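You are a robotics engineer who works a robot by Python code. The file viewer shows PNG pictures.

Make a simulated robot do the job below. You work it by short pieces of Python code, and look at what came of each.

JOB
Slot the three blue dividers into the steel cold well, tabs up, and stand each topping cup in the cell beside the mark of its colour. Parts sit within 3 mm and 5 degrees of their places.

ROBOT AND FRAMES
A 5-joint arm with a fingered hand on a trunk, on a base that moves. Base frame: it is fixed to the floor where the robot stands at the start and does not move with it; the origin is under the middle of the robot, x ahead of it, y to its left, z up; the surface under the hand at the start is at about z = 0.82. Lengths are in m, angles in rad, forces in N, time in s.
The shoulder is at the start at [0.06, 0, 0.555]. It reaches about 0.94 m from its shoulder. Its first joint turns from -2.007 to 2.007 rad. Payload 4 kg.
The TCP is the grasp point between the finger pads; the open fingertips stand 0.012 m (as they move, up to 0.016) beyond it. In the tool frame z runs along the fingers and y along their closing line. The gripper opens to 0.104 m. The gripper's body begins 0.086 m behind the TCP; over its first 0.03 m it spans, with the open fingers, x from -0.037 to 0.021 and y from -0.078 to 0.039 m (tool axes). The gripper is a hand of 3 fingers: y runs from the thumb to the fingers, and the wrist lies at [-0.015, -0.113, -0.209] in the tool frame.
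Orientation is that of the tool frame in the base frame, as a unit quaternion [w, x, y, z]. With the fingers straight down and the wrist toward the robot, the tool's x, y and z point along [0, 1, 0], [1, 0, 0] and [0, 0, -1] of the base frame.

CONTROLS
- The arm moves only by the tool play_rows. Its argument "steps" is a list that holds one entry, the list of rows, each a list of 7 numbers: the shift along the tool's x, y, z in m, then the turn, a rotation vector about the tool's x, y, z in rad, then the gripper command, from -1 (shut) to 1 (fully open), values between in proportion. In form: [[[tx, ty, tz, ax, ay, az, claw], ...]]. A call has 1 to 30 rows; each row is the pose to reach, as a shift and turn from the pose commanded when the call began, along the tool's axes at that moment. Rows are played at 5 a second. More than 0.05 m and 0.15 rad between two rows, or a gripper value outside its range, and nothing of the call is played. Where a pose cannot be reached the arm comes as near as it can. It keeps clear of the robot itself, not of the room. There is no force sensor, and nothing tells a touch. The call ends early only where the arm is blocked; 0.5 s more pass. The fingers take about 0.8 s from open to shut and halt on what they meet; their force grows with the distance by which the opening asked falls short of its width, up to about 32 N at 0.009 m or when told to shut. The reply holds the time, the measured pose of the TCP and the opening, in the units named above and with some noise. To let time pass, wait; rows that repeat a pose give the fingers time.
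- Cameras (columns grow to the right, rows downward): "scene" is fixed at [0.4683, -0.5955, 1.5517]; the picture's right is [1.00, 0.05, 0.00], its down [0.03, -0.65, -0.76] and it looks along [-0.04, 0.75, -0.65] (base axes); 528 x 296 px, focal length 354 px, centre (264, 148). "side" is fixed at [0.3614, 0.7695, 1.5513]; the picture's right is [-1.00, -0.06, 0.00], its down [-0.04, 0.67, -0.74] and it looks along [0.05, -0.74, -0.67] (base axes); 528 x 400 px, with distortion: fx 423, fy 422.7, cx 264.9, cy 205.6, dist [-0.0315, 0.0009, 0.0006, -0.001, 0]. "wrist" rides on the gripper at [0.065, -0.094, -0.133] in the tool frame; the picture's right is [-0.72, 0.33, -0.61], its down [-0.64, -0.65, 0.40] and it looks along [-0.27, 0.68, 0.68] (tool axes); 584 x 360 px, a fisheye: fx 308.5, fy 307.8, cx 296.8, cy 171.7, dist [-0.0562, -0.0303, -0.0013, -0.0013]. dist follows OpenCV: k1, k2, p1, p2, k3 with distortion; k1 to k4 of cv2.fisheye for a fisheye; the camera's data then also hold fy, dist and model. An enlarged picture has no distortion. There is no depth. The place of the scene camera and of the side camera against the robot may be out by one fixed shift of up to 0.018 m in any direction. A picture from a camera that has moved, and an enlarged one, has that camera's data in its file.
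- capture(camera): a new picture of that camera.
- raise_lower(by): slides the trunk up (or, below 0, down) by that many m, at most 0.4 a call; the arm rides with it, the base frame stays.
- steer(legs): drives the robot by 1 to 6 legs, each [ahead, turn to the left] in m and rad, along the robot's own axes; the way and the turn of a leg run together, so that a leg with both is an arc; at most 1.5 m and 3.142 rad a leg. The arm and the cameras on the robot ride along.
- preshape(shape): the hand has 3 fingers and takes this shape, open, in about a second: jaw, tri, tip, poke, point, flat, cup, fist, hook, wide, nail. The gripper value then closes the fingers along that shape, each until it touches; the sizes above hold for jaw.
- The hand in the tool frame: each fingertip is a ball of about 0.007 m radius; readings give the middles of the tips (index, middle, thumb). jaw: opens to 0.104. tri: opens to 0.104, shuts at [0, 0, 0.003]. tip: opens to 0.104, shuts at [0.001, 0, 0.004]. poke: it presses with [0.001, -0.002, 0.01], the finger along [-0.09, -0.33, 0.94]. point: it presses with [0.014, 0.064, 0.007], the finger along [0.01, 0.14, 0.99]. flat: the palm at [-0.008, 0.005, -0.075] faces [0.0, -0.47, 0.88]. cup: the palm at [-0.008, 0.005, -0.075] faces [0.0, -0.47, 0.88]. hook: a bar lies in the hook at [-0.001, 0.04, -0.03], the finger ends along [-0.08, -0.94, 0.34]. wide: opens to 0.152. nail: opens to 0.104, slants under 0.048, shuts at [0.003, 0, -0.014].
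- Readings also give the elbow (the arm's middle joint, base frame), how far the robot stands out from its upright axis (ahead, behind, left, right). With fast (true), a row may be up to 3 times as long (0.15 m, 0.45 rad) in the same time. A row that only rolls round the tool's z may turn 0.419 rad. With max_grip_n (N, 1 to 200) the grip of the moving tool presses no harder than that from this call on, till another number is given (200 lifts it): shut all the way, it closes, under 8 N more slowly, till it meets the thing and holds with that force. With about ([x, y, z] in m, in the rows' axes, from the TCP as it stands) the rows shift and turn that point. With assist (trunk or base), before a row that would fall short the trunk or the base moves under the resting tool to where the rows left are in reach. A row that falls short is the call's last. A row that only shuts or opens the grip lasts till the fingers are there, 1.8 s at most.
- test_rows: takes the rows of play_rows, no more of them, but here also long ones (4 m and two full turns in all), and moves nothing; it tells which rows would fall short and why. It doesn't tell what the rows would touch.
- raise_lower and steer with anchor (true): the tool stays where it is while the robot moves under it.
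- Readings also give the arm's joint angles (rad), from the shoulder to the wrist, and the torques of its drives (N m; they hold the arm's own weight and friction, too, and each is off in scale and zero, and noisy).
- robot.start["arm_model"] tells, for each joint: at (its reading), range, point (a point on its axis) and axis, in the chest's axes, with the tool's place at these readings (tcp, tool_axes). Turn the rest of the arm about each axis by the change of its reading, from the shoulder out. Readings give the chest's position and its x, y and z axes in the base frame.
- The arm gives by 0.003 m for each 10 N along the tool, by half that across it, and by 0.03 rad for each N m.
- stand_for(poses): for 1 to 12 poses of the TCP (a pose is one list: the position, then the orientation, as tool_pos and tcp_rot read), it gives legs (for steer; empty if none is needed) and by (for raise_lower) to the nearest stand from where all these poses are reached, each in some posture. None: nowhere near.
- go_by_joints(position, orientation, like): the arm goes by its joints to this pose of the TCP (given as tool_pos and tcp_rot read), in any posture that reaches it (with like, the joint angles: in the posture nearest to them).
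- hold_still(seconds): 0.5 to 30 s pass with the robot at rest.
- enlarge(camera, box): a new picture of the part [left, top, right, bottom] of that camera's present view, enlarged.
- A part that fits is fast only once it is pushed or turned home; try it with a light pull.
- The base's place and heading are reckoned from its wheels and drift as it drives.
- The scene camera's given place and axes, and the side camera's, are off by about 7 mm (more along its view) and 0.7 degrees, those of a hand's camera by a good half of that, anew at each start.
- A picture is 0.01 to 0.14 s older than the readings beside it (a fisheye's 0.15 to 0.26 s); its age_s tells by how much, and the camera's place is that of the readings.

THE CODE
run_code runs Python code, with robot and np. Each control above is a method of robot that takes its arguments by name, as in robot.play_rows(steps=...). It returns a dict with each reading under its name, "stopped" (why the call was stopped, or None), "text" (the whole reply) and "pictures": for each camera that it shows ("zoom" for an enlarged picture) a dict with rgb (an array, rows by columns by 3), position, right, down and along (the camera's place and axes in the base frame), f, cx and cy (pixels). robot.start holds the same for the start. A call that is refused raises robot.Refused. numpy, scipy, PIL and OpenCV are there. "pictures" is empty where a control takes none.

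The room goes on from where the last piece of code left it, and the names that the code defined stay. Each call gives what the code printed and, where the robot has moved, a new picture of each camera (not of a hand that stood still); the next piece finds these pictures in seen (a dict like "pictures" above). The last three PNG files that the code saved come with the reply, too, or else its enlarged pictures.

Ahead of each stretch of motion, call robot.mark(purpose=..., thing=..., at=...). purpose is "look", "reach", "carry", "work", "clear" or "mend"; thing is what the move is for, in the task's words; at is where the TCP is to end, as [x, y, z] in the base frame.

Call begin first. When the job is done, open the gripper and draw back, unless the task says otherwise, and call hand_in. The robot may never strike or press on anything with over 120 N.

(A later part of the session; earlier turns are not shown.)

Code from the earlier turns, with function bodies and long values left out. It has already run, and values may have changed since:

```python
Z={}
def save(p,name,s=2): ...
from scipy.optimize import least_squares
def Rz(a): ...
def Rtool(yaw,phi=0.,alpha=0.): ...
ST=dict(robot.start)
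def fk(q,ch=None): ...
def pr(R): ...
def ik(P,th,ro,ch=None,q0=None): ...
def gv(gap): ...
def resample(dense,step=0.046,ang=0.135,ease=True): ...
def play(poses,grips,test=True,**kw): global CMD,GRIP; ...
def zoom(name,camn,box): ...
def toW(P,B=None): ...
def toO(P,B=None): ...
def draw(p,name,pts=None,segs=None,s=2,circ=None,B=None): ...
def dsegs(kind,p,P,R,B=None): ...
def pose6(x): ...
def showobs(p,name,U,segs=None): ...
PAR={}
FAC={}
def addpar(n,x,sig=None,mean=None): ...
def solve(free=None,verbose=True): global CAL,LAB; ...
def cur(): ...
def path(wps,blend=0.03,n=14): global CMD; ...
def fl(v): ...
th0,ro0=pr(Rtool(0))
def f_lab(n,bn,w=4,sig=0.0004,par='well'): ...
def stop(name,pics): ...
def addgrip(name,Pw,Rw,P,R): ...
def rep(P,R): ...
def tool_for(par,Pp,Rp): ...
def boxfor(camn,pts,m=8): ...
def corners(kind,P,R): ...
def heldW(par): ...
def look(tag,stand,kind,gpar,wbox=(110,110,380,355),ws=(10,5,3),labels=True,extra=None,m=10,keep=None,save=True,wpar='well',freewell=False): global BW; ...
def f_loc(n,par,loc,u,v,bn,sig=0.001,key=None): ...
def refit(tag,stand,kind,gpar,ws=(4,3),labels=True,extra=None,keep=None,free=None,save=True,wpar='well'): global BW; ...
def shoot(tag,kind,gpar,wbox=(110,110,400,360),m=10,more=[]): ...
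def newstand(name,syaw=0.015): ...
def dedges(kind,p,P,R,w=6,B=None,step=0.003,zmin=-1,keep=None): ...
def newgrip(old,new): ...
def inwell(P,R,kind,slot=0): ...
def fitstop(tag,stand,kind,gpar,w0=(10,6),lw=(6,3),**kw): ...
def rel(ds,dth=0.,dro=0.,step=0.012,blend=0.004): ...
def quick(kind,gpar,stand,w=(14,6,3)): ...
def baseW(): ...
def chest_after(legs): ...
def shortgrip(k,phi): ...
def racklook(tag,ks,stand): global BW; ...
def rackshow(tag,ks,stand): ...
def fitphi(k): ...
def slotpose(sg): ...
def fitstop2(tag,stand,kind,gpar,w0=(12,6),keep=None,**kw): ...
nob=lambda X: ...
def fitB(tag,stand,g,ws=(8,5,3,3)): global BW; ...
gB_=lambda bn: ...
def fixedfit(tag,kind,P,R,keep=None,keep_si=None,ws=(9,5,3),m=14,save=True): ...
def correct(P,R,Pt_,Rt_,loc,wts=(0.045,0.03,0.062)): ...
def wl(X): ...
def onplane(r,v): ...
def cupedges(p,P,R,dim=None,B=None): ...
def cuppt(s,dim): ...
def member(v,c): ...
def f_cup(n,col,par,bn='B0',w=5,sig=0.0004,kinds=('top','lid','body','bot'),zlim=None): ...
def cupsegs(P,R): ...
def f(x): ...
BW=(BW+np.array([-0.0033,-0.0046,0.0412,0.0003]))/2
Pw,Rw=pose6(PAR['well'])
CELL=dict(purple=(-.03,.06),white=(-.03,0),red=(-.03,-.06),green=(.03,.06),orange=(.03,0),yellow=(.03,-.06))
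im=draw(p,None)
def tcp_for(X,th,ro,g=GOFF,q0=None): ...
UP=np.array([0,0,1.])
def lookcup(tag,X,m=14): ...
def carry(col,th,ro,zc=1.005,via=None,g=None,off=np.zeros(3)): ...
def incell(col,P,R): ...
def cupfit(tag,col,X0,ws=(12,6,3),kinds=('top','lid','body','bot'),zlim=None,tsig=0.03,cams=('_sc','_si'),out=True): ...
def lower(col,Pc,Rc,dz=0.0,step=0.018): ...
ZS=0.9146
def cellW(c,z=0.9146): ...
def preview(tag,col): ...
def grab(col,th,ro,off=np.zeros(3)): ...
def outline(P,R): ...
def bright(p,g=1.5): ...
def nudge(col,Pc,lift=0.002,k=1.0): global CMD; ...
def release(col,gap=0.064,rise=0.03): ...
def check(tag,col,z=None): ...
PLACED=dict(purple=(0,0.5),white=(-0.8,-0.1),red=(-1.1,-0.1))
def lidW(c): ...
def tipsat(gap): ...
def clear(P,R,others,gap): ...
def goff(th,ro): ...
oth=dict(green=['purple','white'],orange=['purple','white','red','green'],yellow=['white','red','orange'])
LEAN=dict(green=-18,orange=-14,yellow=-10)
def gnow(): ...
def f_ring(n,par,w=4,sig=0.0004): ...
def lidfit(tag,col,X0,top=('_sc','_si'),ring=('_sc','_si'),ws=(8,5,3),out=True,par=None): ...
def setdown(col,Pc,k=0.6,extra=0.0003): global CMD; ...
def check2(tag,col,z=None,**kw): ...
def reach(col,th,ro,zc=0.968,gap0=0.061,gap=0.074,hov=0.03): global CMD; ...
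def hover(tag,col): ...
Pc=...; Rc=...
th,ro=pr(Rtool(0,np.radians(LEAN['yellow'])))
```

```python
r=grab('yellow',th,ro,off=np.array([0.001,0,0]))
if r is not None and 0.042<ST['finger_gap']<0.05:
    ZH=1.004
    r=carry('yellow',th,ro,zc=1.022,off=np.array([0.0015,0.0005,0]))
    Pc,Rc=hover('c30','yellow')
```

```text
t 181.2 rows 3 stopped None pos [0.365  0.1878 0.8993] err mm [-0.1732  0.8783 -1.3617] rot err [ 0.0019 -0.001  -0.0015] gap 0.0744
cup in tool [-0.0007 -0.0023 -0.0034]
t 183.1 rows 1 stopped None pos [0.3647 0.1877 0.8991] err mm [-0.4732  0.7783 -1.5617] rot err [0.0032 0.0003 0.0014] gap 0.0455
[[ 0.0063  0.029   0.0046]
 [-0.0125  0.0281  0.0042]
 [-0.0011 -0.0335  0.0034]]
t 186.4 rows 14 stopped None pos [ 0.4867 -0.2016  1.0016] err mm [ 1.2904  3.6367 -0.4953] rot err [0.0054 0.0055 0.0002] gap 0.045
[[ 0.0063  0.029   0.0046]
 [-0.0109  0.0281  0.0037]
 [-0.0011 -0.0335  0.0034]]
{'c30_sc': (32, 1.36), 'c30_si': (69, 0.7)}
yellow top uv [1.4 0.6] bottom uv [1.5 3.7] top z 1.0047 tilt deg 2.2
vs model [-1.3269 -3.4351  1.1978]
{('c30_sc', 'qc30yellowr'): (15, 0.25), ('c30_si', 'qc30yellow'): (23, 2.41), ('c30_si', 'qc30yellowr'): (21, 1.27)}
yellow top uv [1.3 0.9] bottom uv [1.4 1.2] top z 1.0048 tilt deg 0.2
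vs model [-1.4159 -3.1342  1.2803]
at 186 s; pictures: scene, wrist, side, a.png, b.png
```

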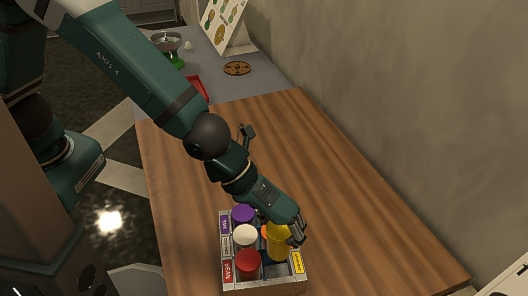

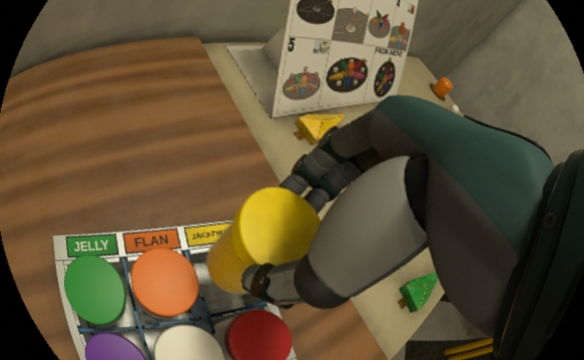

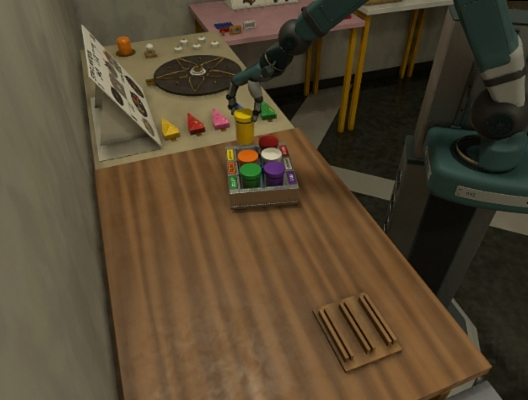

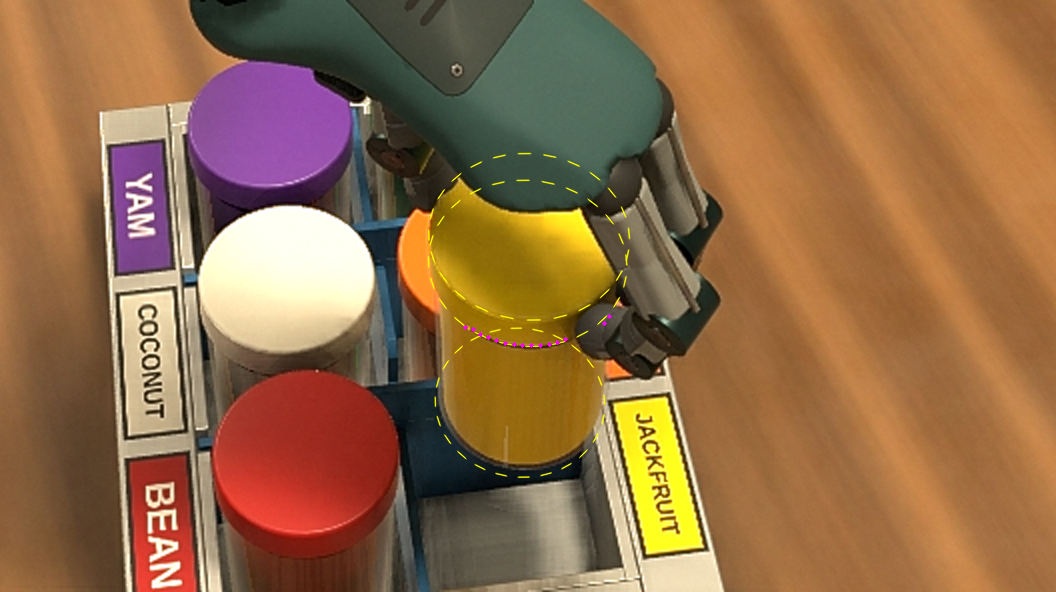

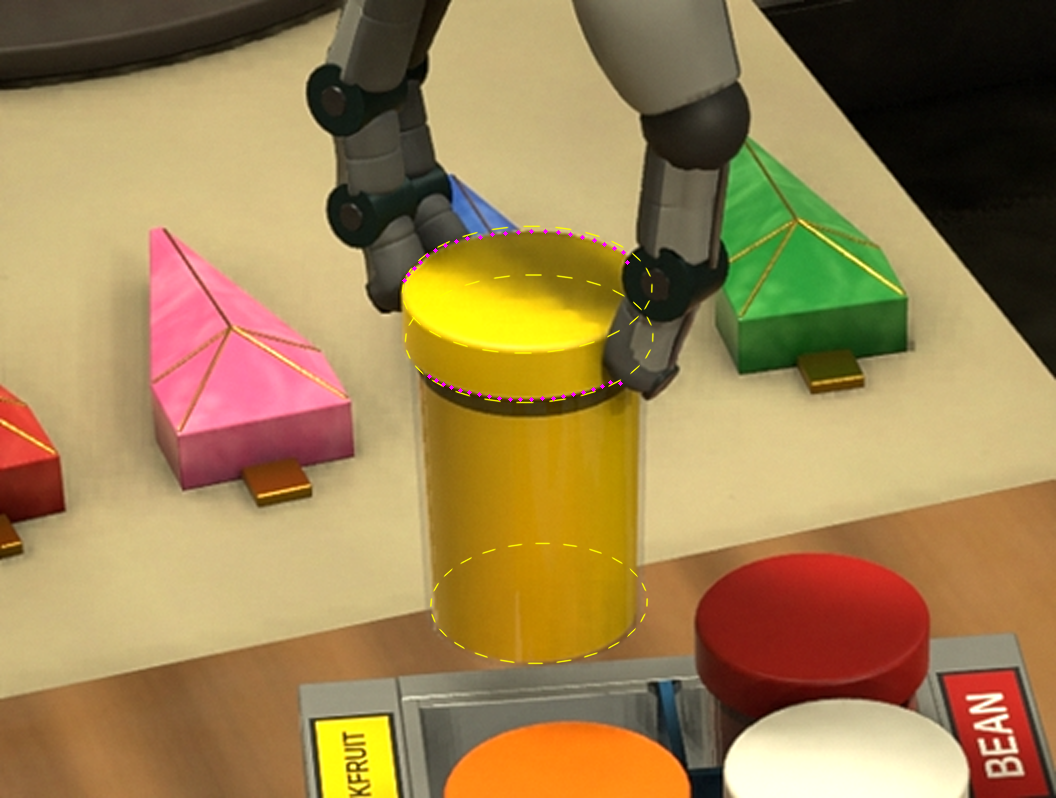

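```python
def fullfit(tag,col,X0,kinds=('top','body','bot'),zlim=None,sc_kinds=('body','bot')):
    par='f'+tag; addpar(par,np.r_[X0,0,0,0],[.005]*3+[1e-4,.04,.04]); U={}
    for w in (8,5,4):
        for s in ('_sc','_si'):
            U[s]=list(f_cup(tag+s,col,par,'B0',w=w,kinds=kinds if s=='_si' else sc_kinds,zlim=zlim)) if (s=='_si' or sc_kinds) else []
            U[s]+=list(f_ring(tag+s,par,w=w))
        solve([par],verbose=False)
    P,R=pose6(PAR[par]); print({k:(len(f(PAR)),round(float(np.median(np.abs(f(PAR)))),2)) for k,(f,d) in FAC.items() if par in d}); incell(col,P,R)
    for s,fn in zip(('_sc','_si'),'ab'): showobs(bright(Z[tag+s]),fn+'.png',U[s],outline(P,R))
    return P,R
fullfit('c30','yellow',Pc,kinds=('top',),sc_kinds=())
Pc,Rc=fullfit('c30','yellow',Pc)
def upright(col,Pc,Rc,dz):
    Pm,th1,ro1,q=cur(); Pm,Rm=fk(q); Pmw=toW(Pm); Rmw=Rz(BW[2])@Rm; gp=Rmw.T@(Pc-Pmw); gz=Rmw.T@Rc[:,2]
    def f(x):
        Pn,Rn=fk(ik(Pm+x[:3],th1+x[3],ro1+x[4],q0=q)); Rn=Rz(BW[2])@Rn
        return np.r_[(toW(Pn)+Rn@gp-cellW(col,ZS+dz))*10,(Rn@gz)[:2]]
    s=least_squares(f,np.zeros(5),x_scale=0.001); x=s.x
    Pn,Rn=fk(ik(Pm+x[:3]-UP*dz,th1+x[3],ro1+x[4],q0=q)); Rn=Rz(BW[2])@Rn; y=Rw.T@Rn[:,1]
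    print(x,s.fun,'beta',np.degrees(np.arctan2(y[1],y[0])),clear(toW(Pn),Rn,oth[col],0.064))
    return Rz(BW[2])@x[:3],x[3],x[4]
dW,dth,dro=upright('yellow',Pc,Rc,0.012)
```

```text
{('c30_sc', 'fc30r'): (16, 0.18), ('c30_si', 'fc30'): (22, 0.23), ('c30_si', 'fc30r'): (20, 0.02)}
yellow top uv [1.5 1. ] bottom uv [2.8 4.3] top z 1.0048 tilt deg 2.5
{('c30_sc', 'fc30r'): (15, 0.26), ('c30_si', 'fc30'): (66, 0.84), ('c30_si', 'fc30r'): (21, 0.11), ('c30_sc', 'fc30'): (31, 2.62)}
yellow top uv [1.2 1. ] bottom uv [1.6 3.6] top z 1.0049 tilt deg 1.9
[-0.0011 -0.0011 -0.0784 -0.0124 -0.0499] [-0. -0.  0. -0. -0.] beta -41.048656811866266 {'white': np.float64(8.7), 'red': np.float64(8.2), 'orange': np.float64(6.7)}
at 186 s; pictures: a.png, b.png
```

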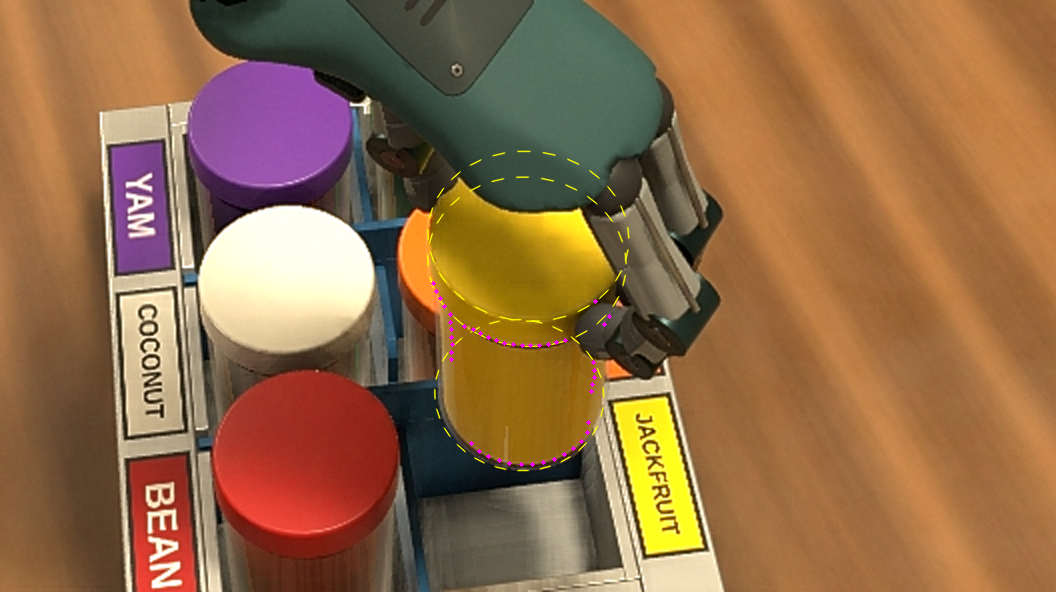

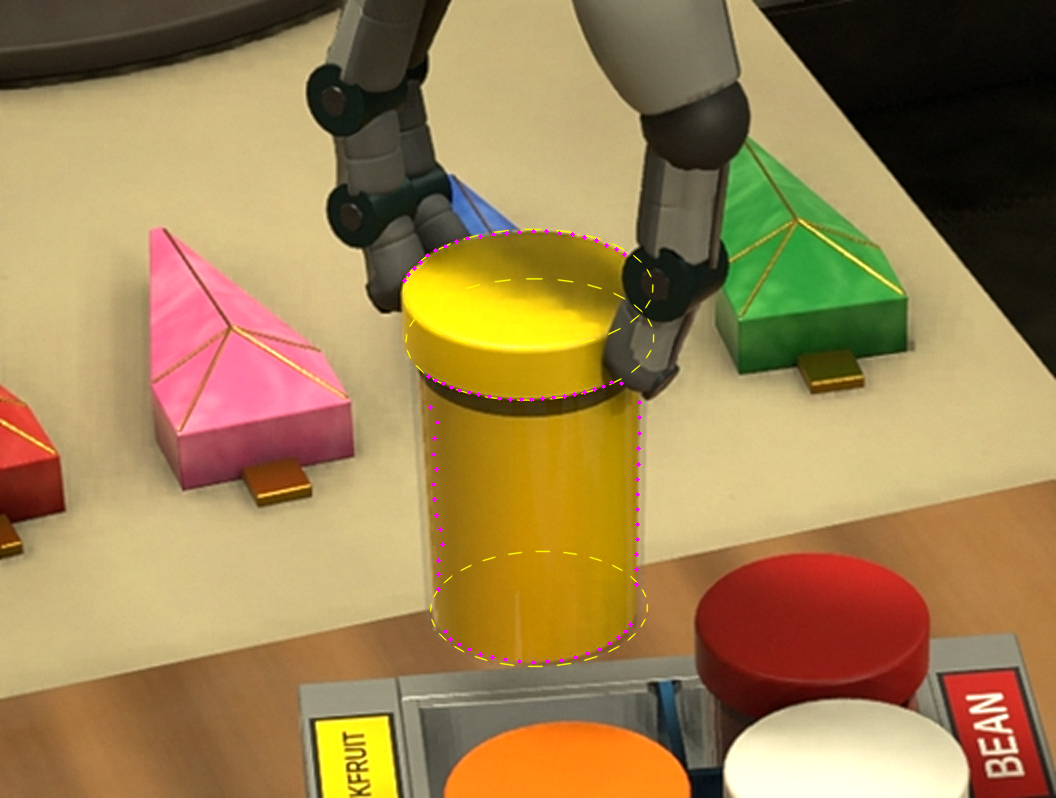

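```python
r=play(rel([np.r_[dW[:2],-0.014],dW],dth,dro,step=0.020,blend=0.004),-1.0)
lookcup('c31',cellW('yellow',ZS+0.02),6)
Pc,Rc=fullfit('c31','yellow',cellW('yellow',ZS+0.012),kinds=('top',),sc_kinds=())
```

```text
t 187.8 rows 5 stopped None pos [ 0.483  -0.2055  0.9235] err mm [-2.6013 -2.7697  0.2545] rot err [-0.0037 -0.0009 -0.0028] gap 0.045
{('c31_sc', 'fc31r'): (16, 0.19), ('c31_si', 'fc31'): (24, 0.1), ('c31_si', 'fc31r'): (20, 0.14)}
yellow top uv [-1.6 -1.9] bottom uv [-0.5 -1.5] top z 0.9266 tilt deg 0.8
at 188 s; pictures: scene, wrist, side, a.png, b.png
```

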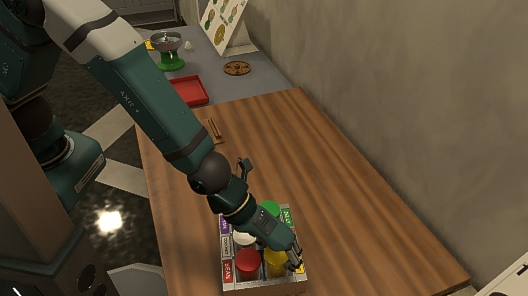

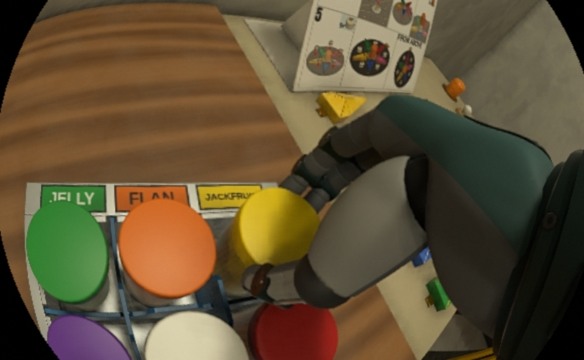

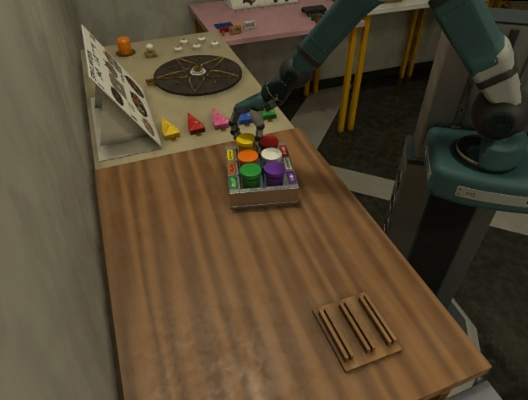

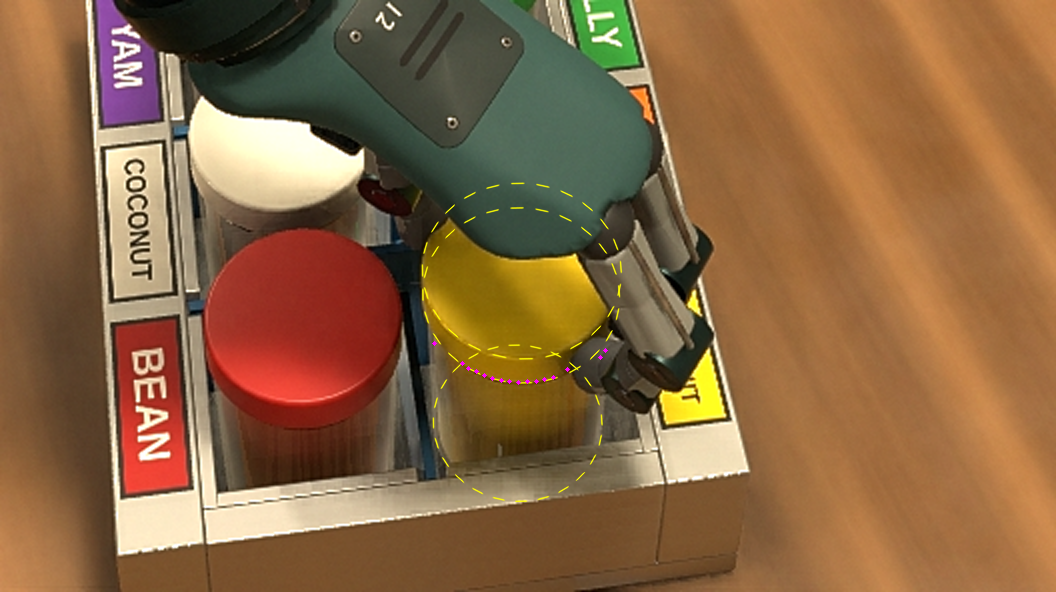

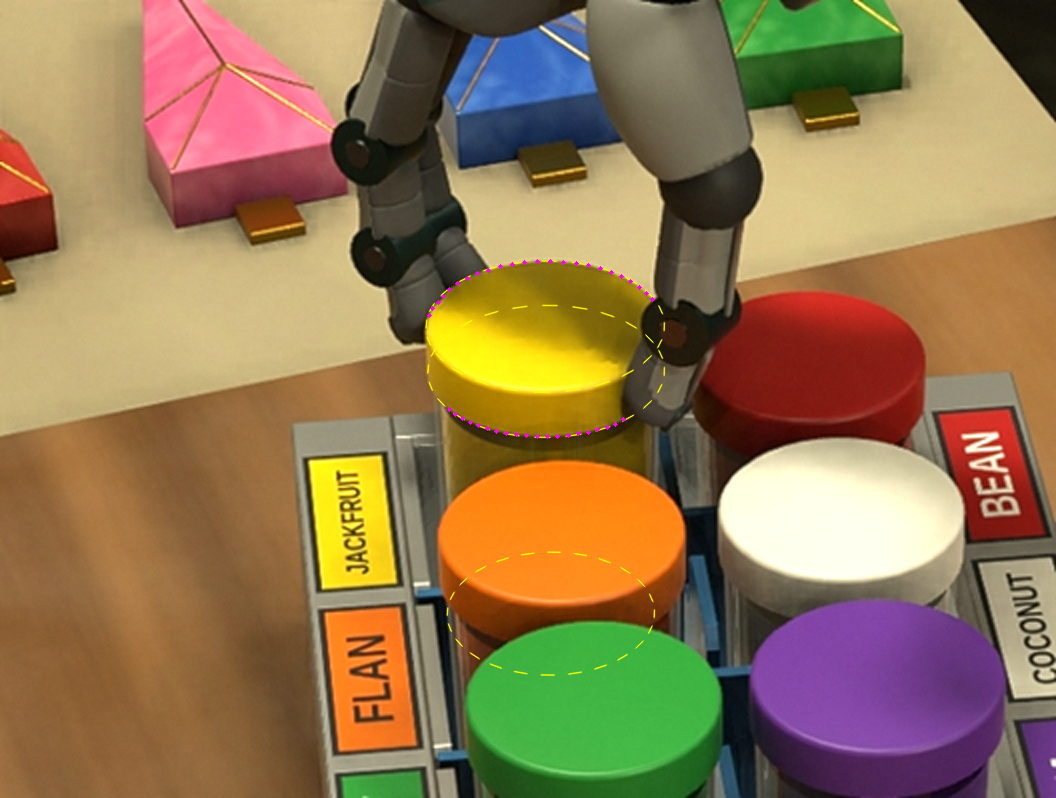

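```python
Pb=Pc.copy(); Pb[:2]=(Pc-Rc[:,2]*0.05)[:2]
r=setdown('yellow',Pb,k=0.7,extra=0.0)
Pc,Rc=check2('c32','yellow')
if np.linalg.norm((Pc-cellW('yellow'))[:2])<0.0017 and Pc[2]<ZS+0.0012:
    r=release('yellow',gap=0.064); Pc,Rc=check2('c33','yellow'); print(np.array(ST['fingertips']))
```

```text
setdown [  0.4103   1.2563 -12.0482]
t 188.8 rows 3 stopped None pos [ 0.4851 -0.2042  0.913 ] err mm [1.6402 0.0609 1.5482] rot err [-0.0007 -0.003  -0.0024] gap 0.045
{('c32_sc', 'qc32yellowr'): (12, 0.21), ('c32_si', 'qc32yellow'): (24, 0.18), ('c32_si', 'qc32yellowr'): (6, 0.43)}
yellow top uv [-0.4 -1. ] bottom uv [-0.3 -1. ] top z 0.9147 tilt deg 0.0
t 189.9 rows 1 stopped None pos [ 0.485  -0.2043  0.9129] err mm [ 1.5402 -0.0391  1.4482] rot err [-0.0007 -0.003  -0.0024] gap 0.0638
{('c33_sc', 'qc33yellowr'): (12, 0.08), ('c33_si', 'qc33yellow'): (26, 0.19), ('c33_si', 'qc33yellowr'): (8, 0.25)}
yellow top uv [ 0.1 -1.2] bottom uv [ 0.2 -1.2] top z 0.9146 tilt deg 0.0
[[ 0.0051  0.0394  0.0042]
 [-0.011   0.0388  0.0048]
 [-0.0007 -0.0403  0.0023]]
at 190 s; pictures: scene, wrist, side, a.png, b.png
```

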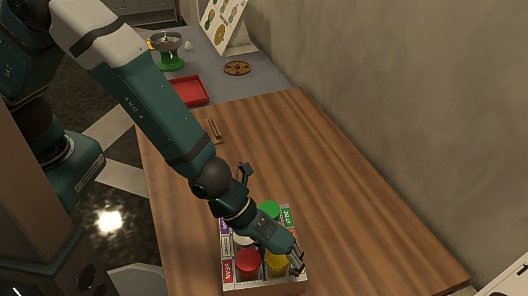

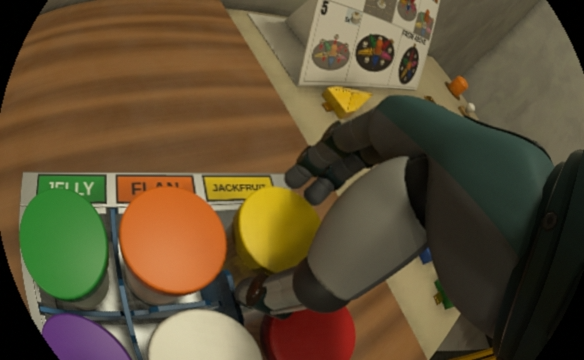

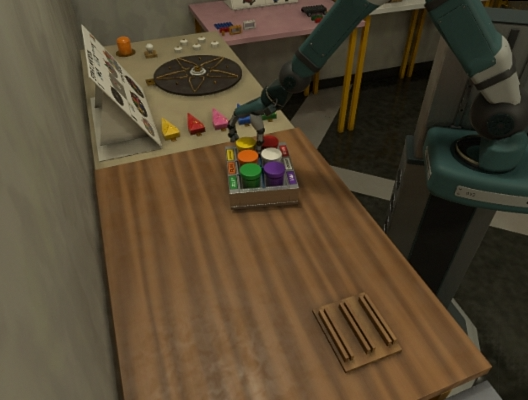

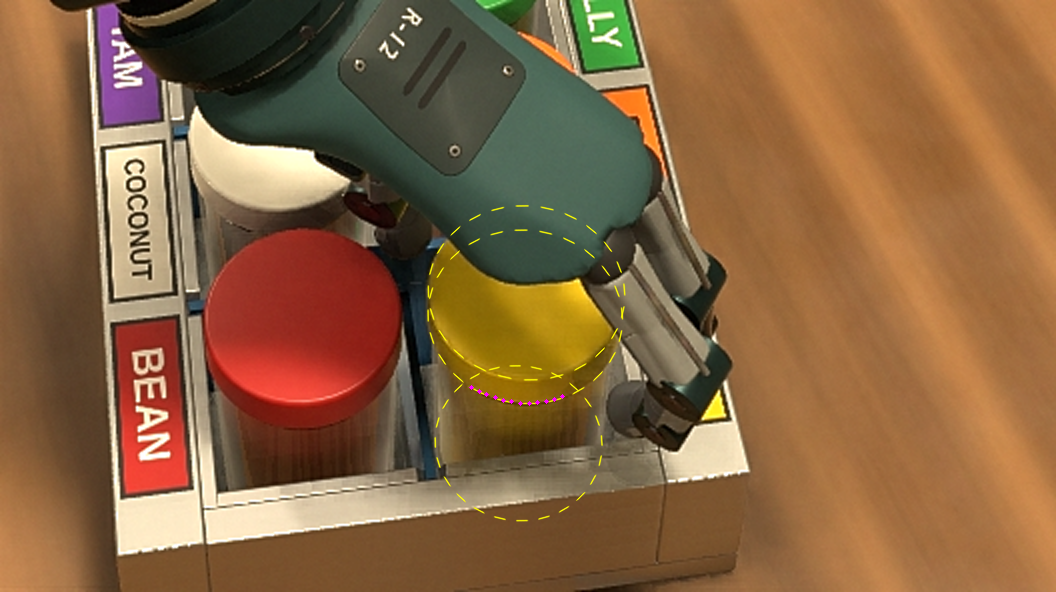

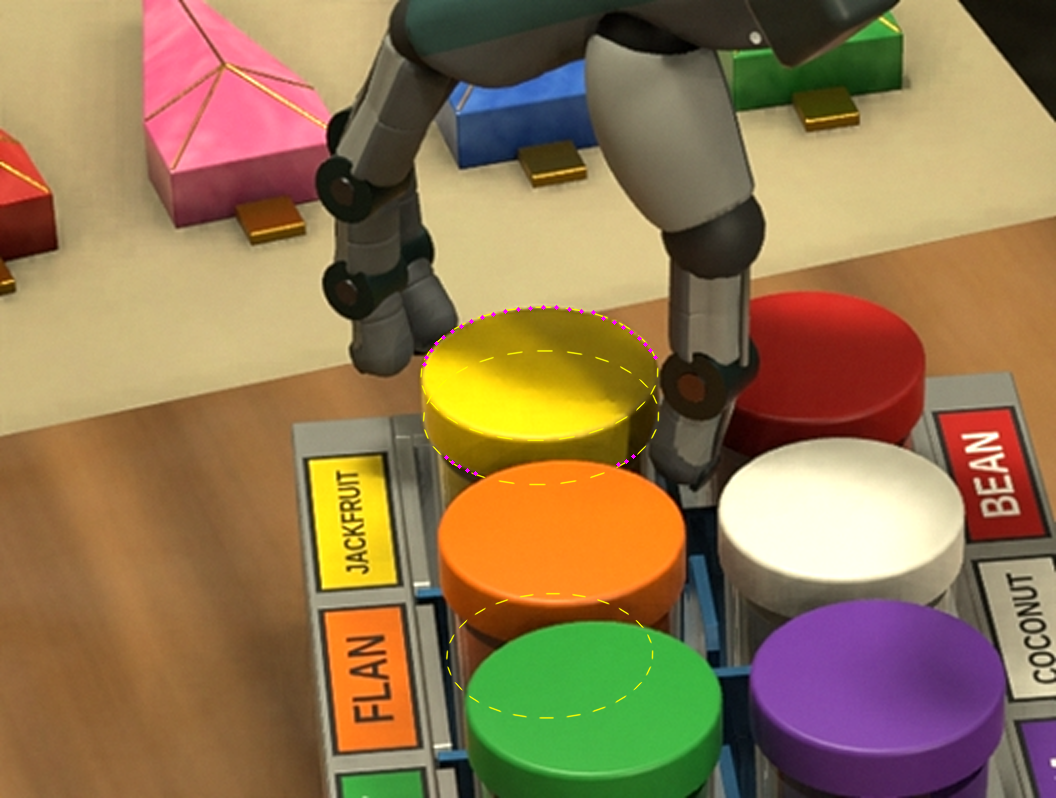

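```python
P,th1,ro1,q=cur(); Pe=toO(np.array([0.36,-0.10,1.09])); print(ik(Pe,th0,ro0,q0=q))
robot.mark(purpose='clear',thing='yellow topping cup',at=fl(Pe))
ps=resample(path([(np.r_[P[:2],1.0],th1,ro1),(Pe,th0,ro0)],blend=0.04),step=0.04)
ps=[fk(ik(P+UP*0.010,th1,ro1,q0=q))]+ps
r=play(ps,[gv(0.064) if i<3 else 1.0 for i in range(len(ps))])
cs=[Pw+Rw@np.array([a,b,z]) for a in(-.09,.09) for b in(-.105,.105) for z in(-.055,.04)]
zoom('f_sc','scene',boxfor('scene',cs,2)); zoom('f_si','side',boxfor('side',cs,2))
print('well before',PAR['well'])
addpar('wellf',PAR['well'].copy(),[.005,.005,.005,.05,1e-4,1e-4])
for w in (4,3):
    for n in ('f_sc','f_si'): f_lab(n,'B0',w=w,par='wellf')
    solve(['wellf'],verbose=False)
print('well now',PAR['wellf'],{k:(len(f(PAR)),round(float(np.median(np.abs(f(PAR)))),2)) for k,(f,d) in FAC.items() if 'wellf' in d})
for c in CELL: lidfit('f',c,cellW(c),out=False,ring=())
save(bright(Z['f_sc'],1.3),'a.png'); save(bright(Z['f_si'],1.3),'b.png')
```

```text
[ 1.6517 -0.1387  2.2934  0.3411 -0.0003]
t 192.2 rows 9 stopped None pos [ 0.3589 -0.1105  1.0875] err mm [-0.5778 -0.4762 -2.426 ] rot err [-0.0015 -0.0013 -0.0012] gap 0.0983
well before [ 0.4455 -0.137   0.8777  0.1905  0.      0.    ]
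well now [ 0.4455 -0.137   0.8775  0.1903 -0.      0.    ] {('f_sc', 'wellf'): (224, 0.46), ('f_si', 'wellf'): (257, 0.15)}
{('f_sc', 'qfpurple'): (26, 0.08), ('f_si', 'qfpurple'): (26, 0.3)}
purple top uv [-0.1  0.7] bottom uv [-0.1  0.7] top z 0.9147 tilt deg 0.0
{('f_sc', 'qfwhite'): (26, 0.22), ('f_si', 'qfwhite'): (26, 0.12)}
white top uv [-0.8 -0.1] bottom uv [-0.8 -0.1] top z 0.9149 tilt deg 0.0
{('f_sc', 'qfred'): (26, 0.24), ('f_si', 'qfred'): (26, 0.05)}
red top uv [-1.2 -0.1] bottom uv [-1.2 -0.1] top z 0.9146 tilt deg 0.0
{('f_sc', 'qfgreen'): (26, 0.11), ('f_si', 'qfgreen'): (26, 0.09)}
green top uv [0.  0.6] bottom uv [0.1 0.6] top z 0.9146 tilt deg 0.0
{('f_sc', 'qforange'): (21, 0.19), ('f_si', 'qforange'): (15, 0.27)}
orange top uv [1.  0.7] bottom uv [1.  0.7] top z 0.9148 tilt deg 0.0
{('f_sc', 'qfyellow'): (22, 0.15), ('f_si', 'qfyellow'): (26, 0.07)}
yellow top uv [-0.1 -1.1] bottom uv [-0.1 -1.1] top z 0.9147 tilt deg 0.0
at 192 s; pictures: scene, wrist, side, a.png, b.png
```

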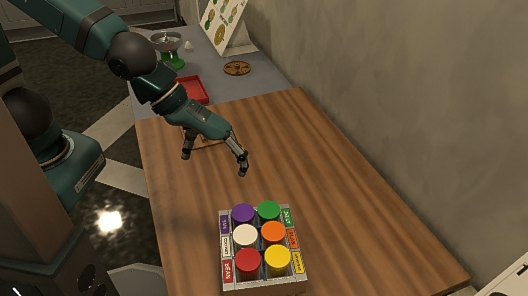

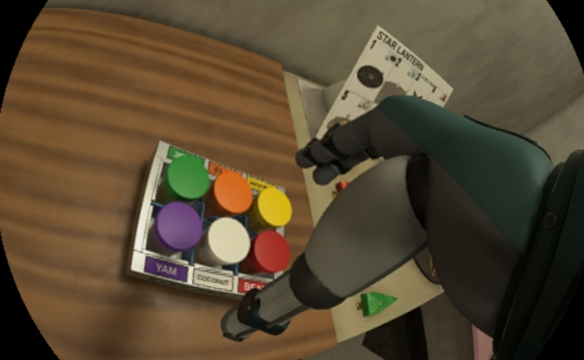

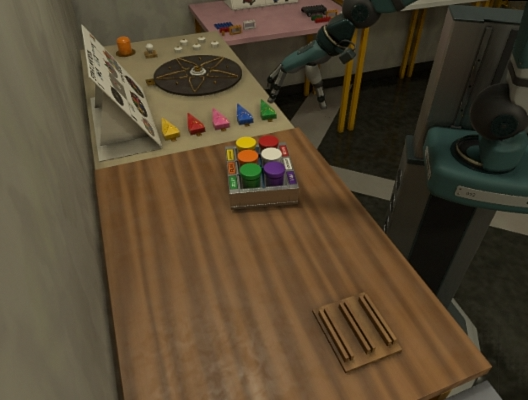

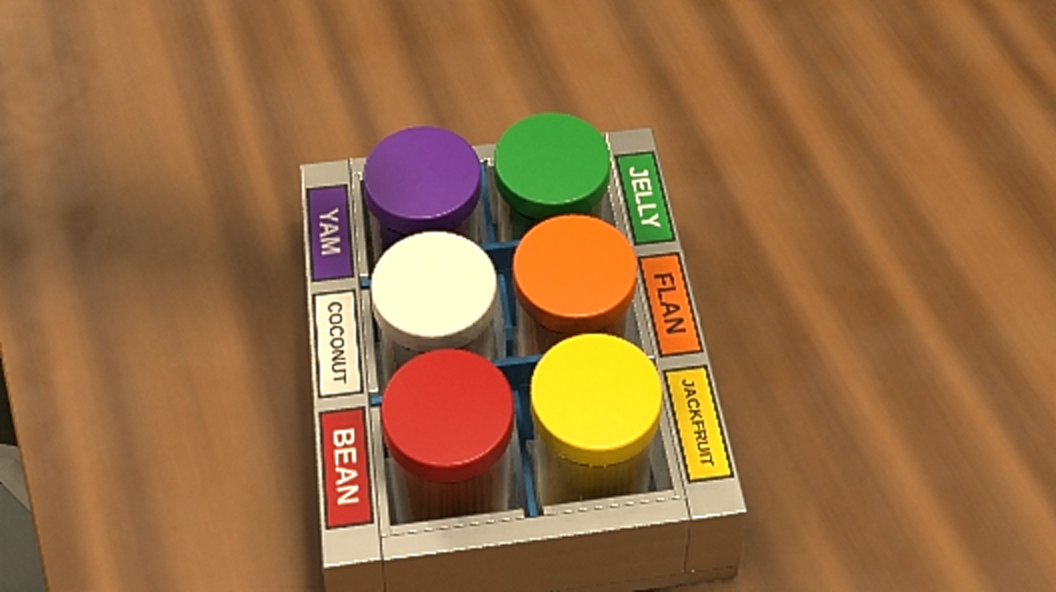

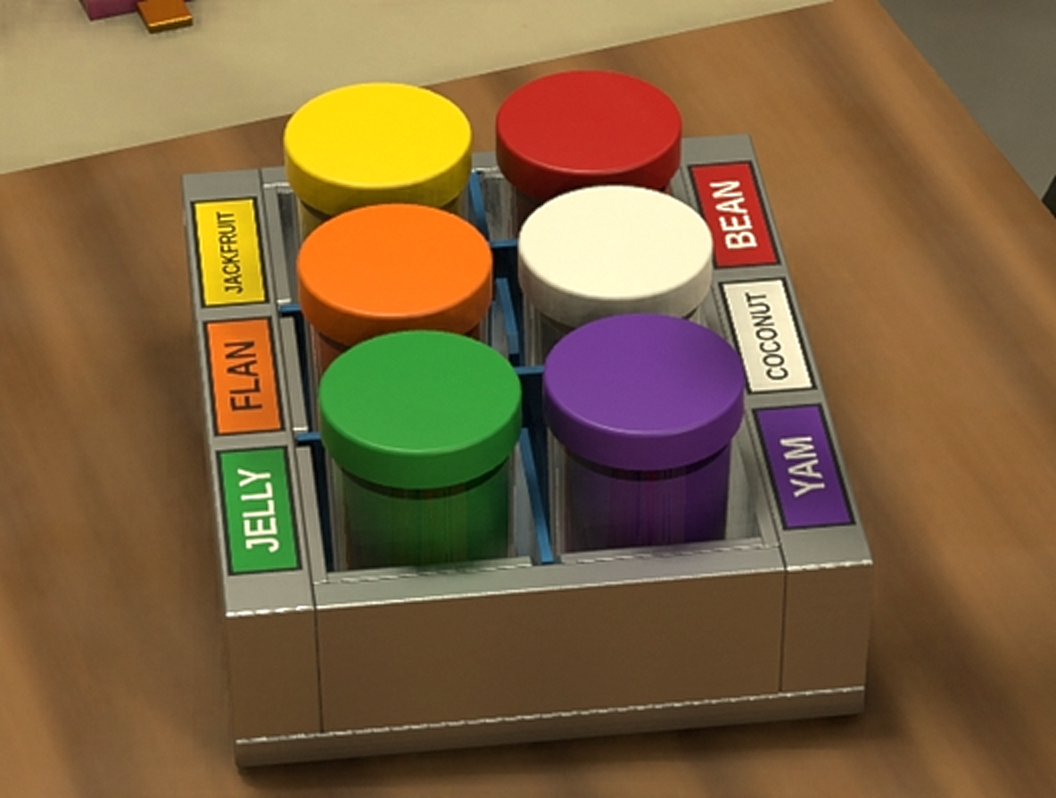

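```python
segs={}
for n,fn in (('f_sc','a.png'),('f_si','b.png')):
    S=[]
    for kind,par in (('S','pa15'),('S','pb15')):
        P,R=pose6(PAR[par]); S+=[(P+R@a,P+R@b) for a,b,_ in dsegs(kind,Z[n],P,R)]
    P,R=pose6(PAR['wL']); S+=[(P+R@a,P+R@b) for a,b,_ in dsegs('L',Z[n],P,R)]
    draw(bright(Z[n],1.4),fn,segs=S)
for kind,par in (('S','pa15'),('S','pb15'),('L','wL')): inwell(*pose6(PAR[par]),kind)
s0=robot.start['pictures']; now={c:robot.capture(camera=c)['pictures'][c] for c in ('scene','side')}
im=np.vstack([np.hstack([s0['scene']['rgb'],now['scene']['rgb']]),np.hstack([s0['side']['rgb'],now['side']['rgb']])])
save(im,'c.png',s=1.5)
```

```text
Traceback (most recent call last):
  File "code110", line 5, in <module>
    P,R=pose6(PAR[par]); S+=[(P+R@a,P+R@b) for a,b,_ in dsegs(kind,Z[n],P,R)]
                                                        ~~~~~^^^^^^^^^^^^^^^
  File "code16", line 14, in dsegs
    for a,b in outline(kind):
               ~~~~~~~^^^^^^
TypeError: outline() missing 1 required positional argument: 'R'
at 192 s; pictures: none, as the robot has not moved
```

```python
def wl(u,v,z): return Pw+Rw@np.array([u,v,z])
S=[]
for t in (-.0015,.0015):
    for v in (-.03,.03): S+=[(wl(-.064,v+t,0),wl(-.045,v+t,0)),(wl(.045,v+t,0),wl(.064,v+t,0)),(wl(-.012,v+t,.0173),wl(.012,v+t,.0173))]
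    S+=[(wl(t,-.094,0),wl(t,-.05,0)),(wl(t,.05,0),wl(t,.094,0)),(wl(t,-.012,.0173),wl(t,.012,.0173))]
for n,fn in (('f_sc','a.png'),('f_si','b.png')): draw(bright(Z[n],1.4),fn,segs=S)
s0=robot.start['pictures']; now={c:robot.capture(camera=c)['pictures'][c] for c in ('scene','side')}
im=np.vstack([np.hstack([s0['scene']['rgb'],now['scene']['rgb']]),np.hstack([s0['side']['rgb'],now['side']['rgb']])])
save(im,'c.png',s=1.5)
```

```text
at 192 s; pictures: a.png, b.png, c.png
```

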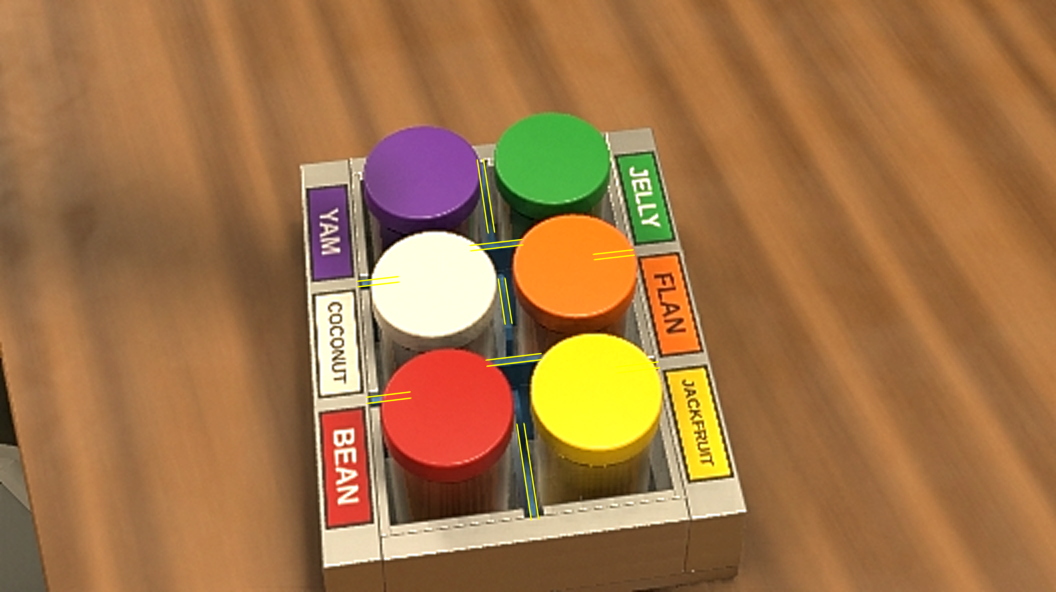

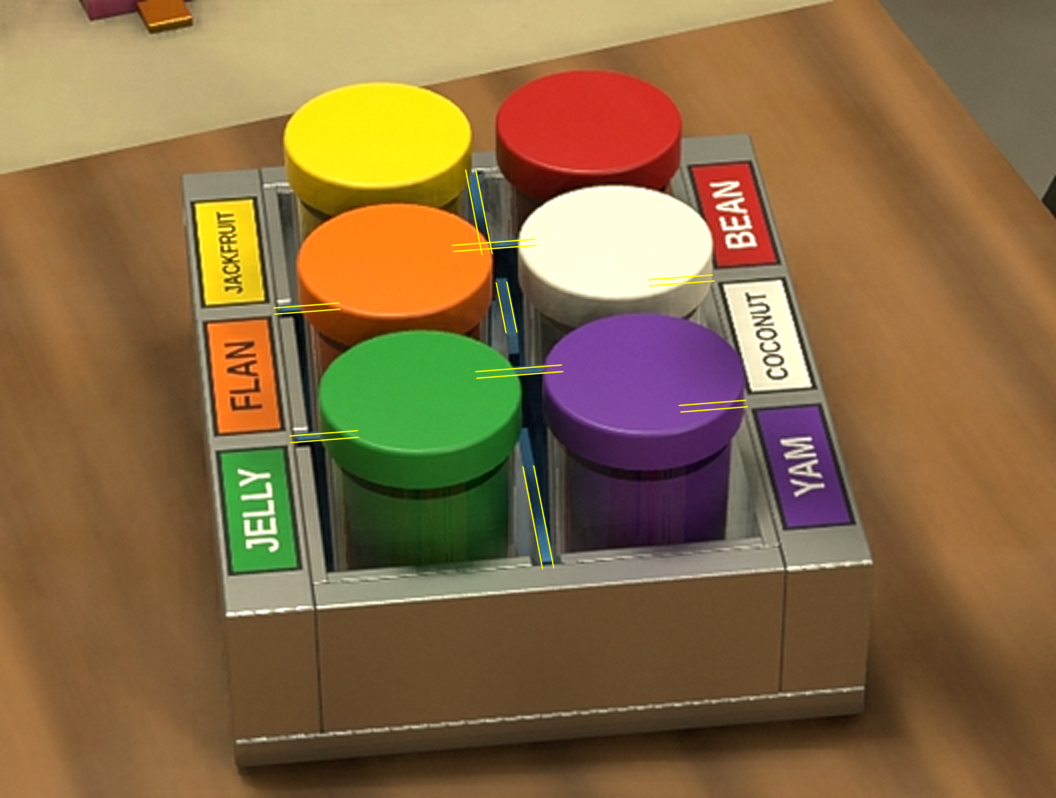

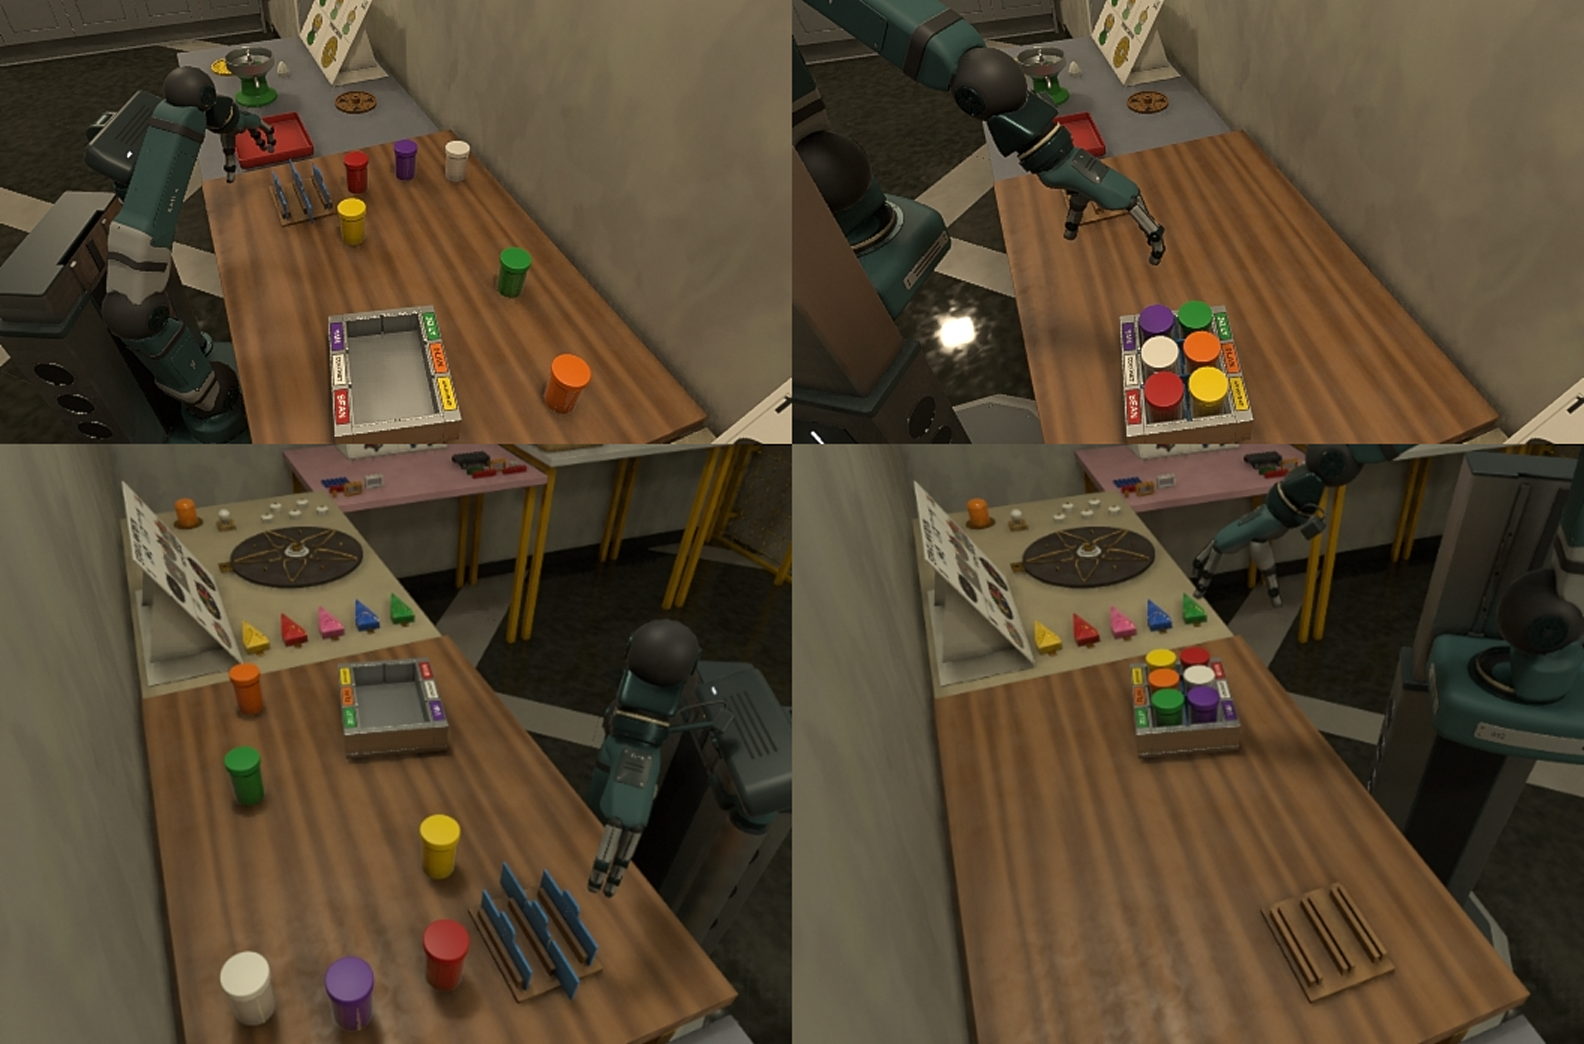

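Request:
hand_in()

```text
Handed in.
```

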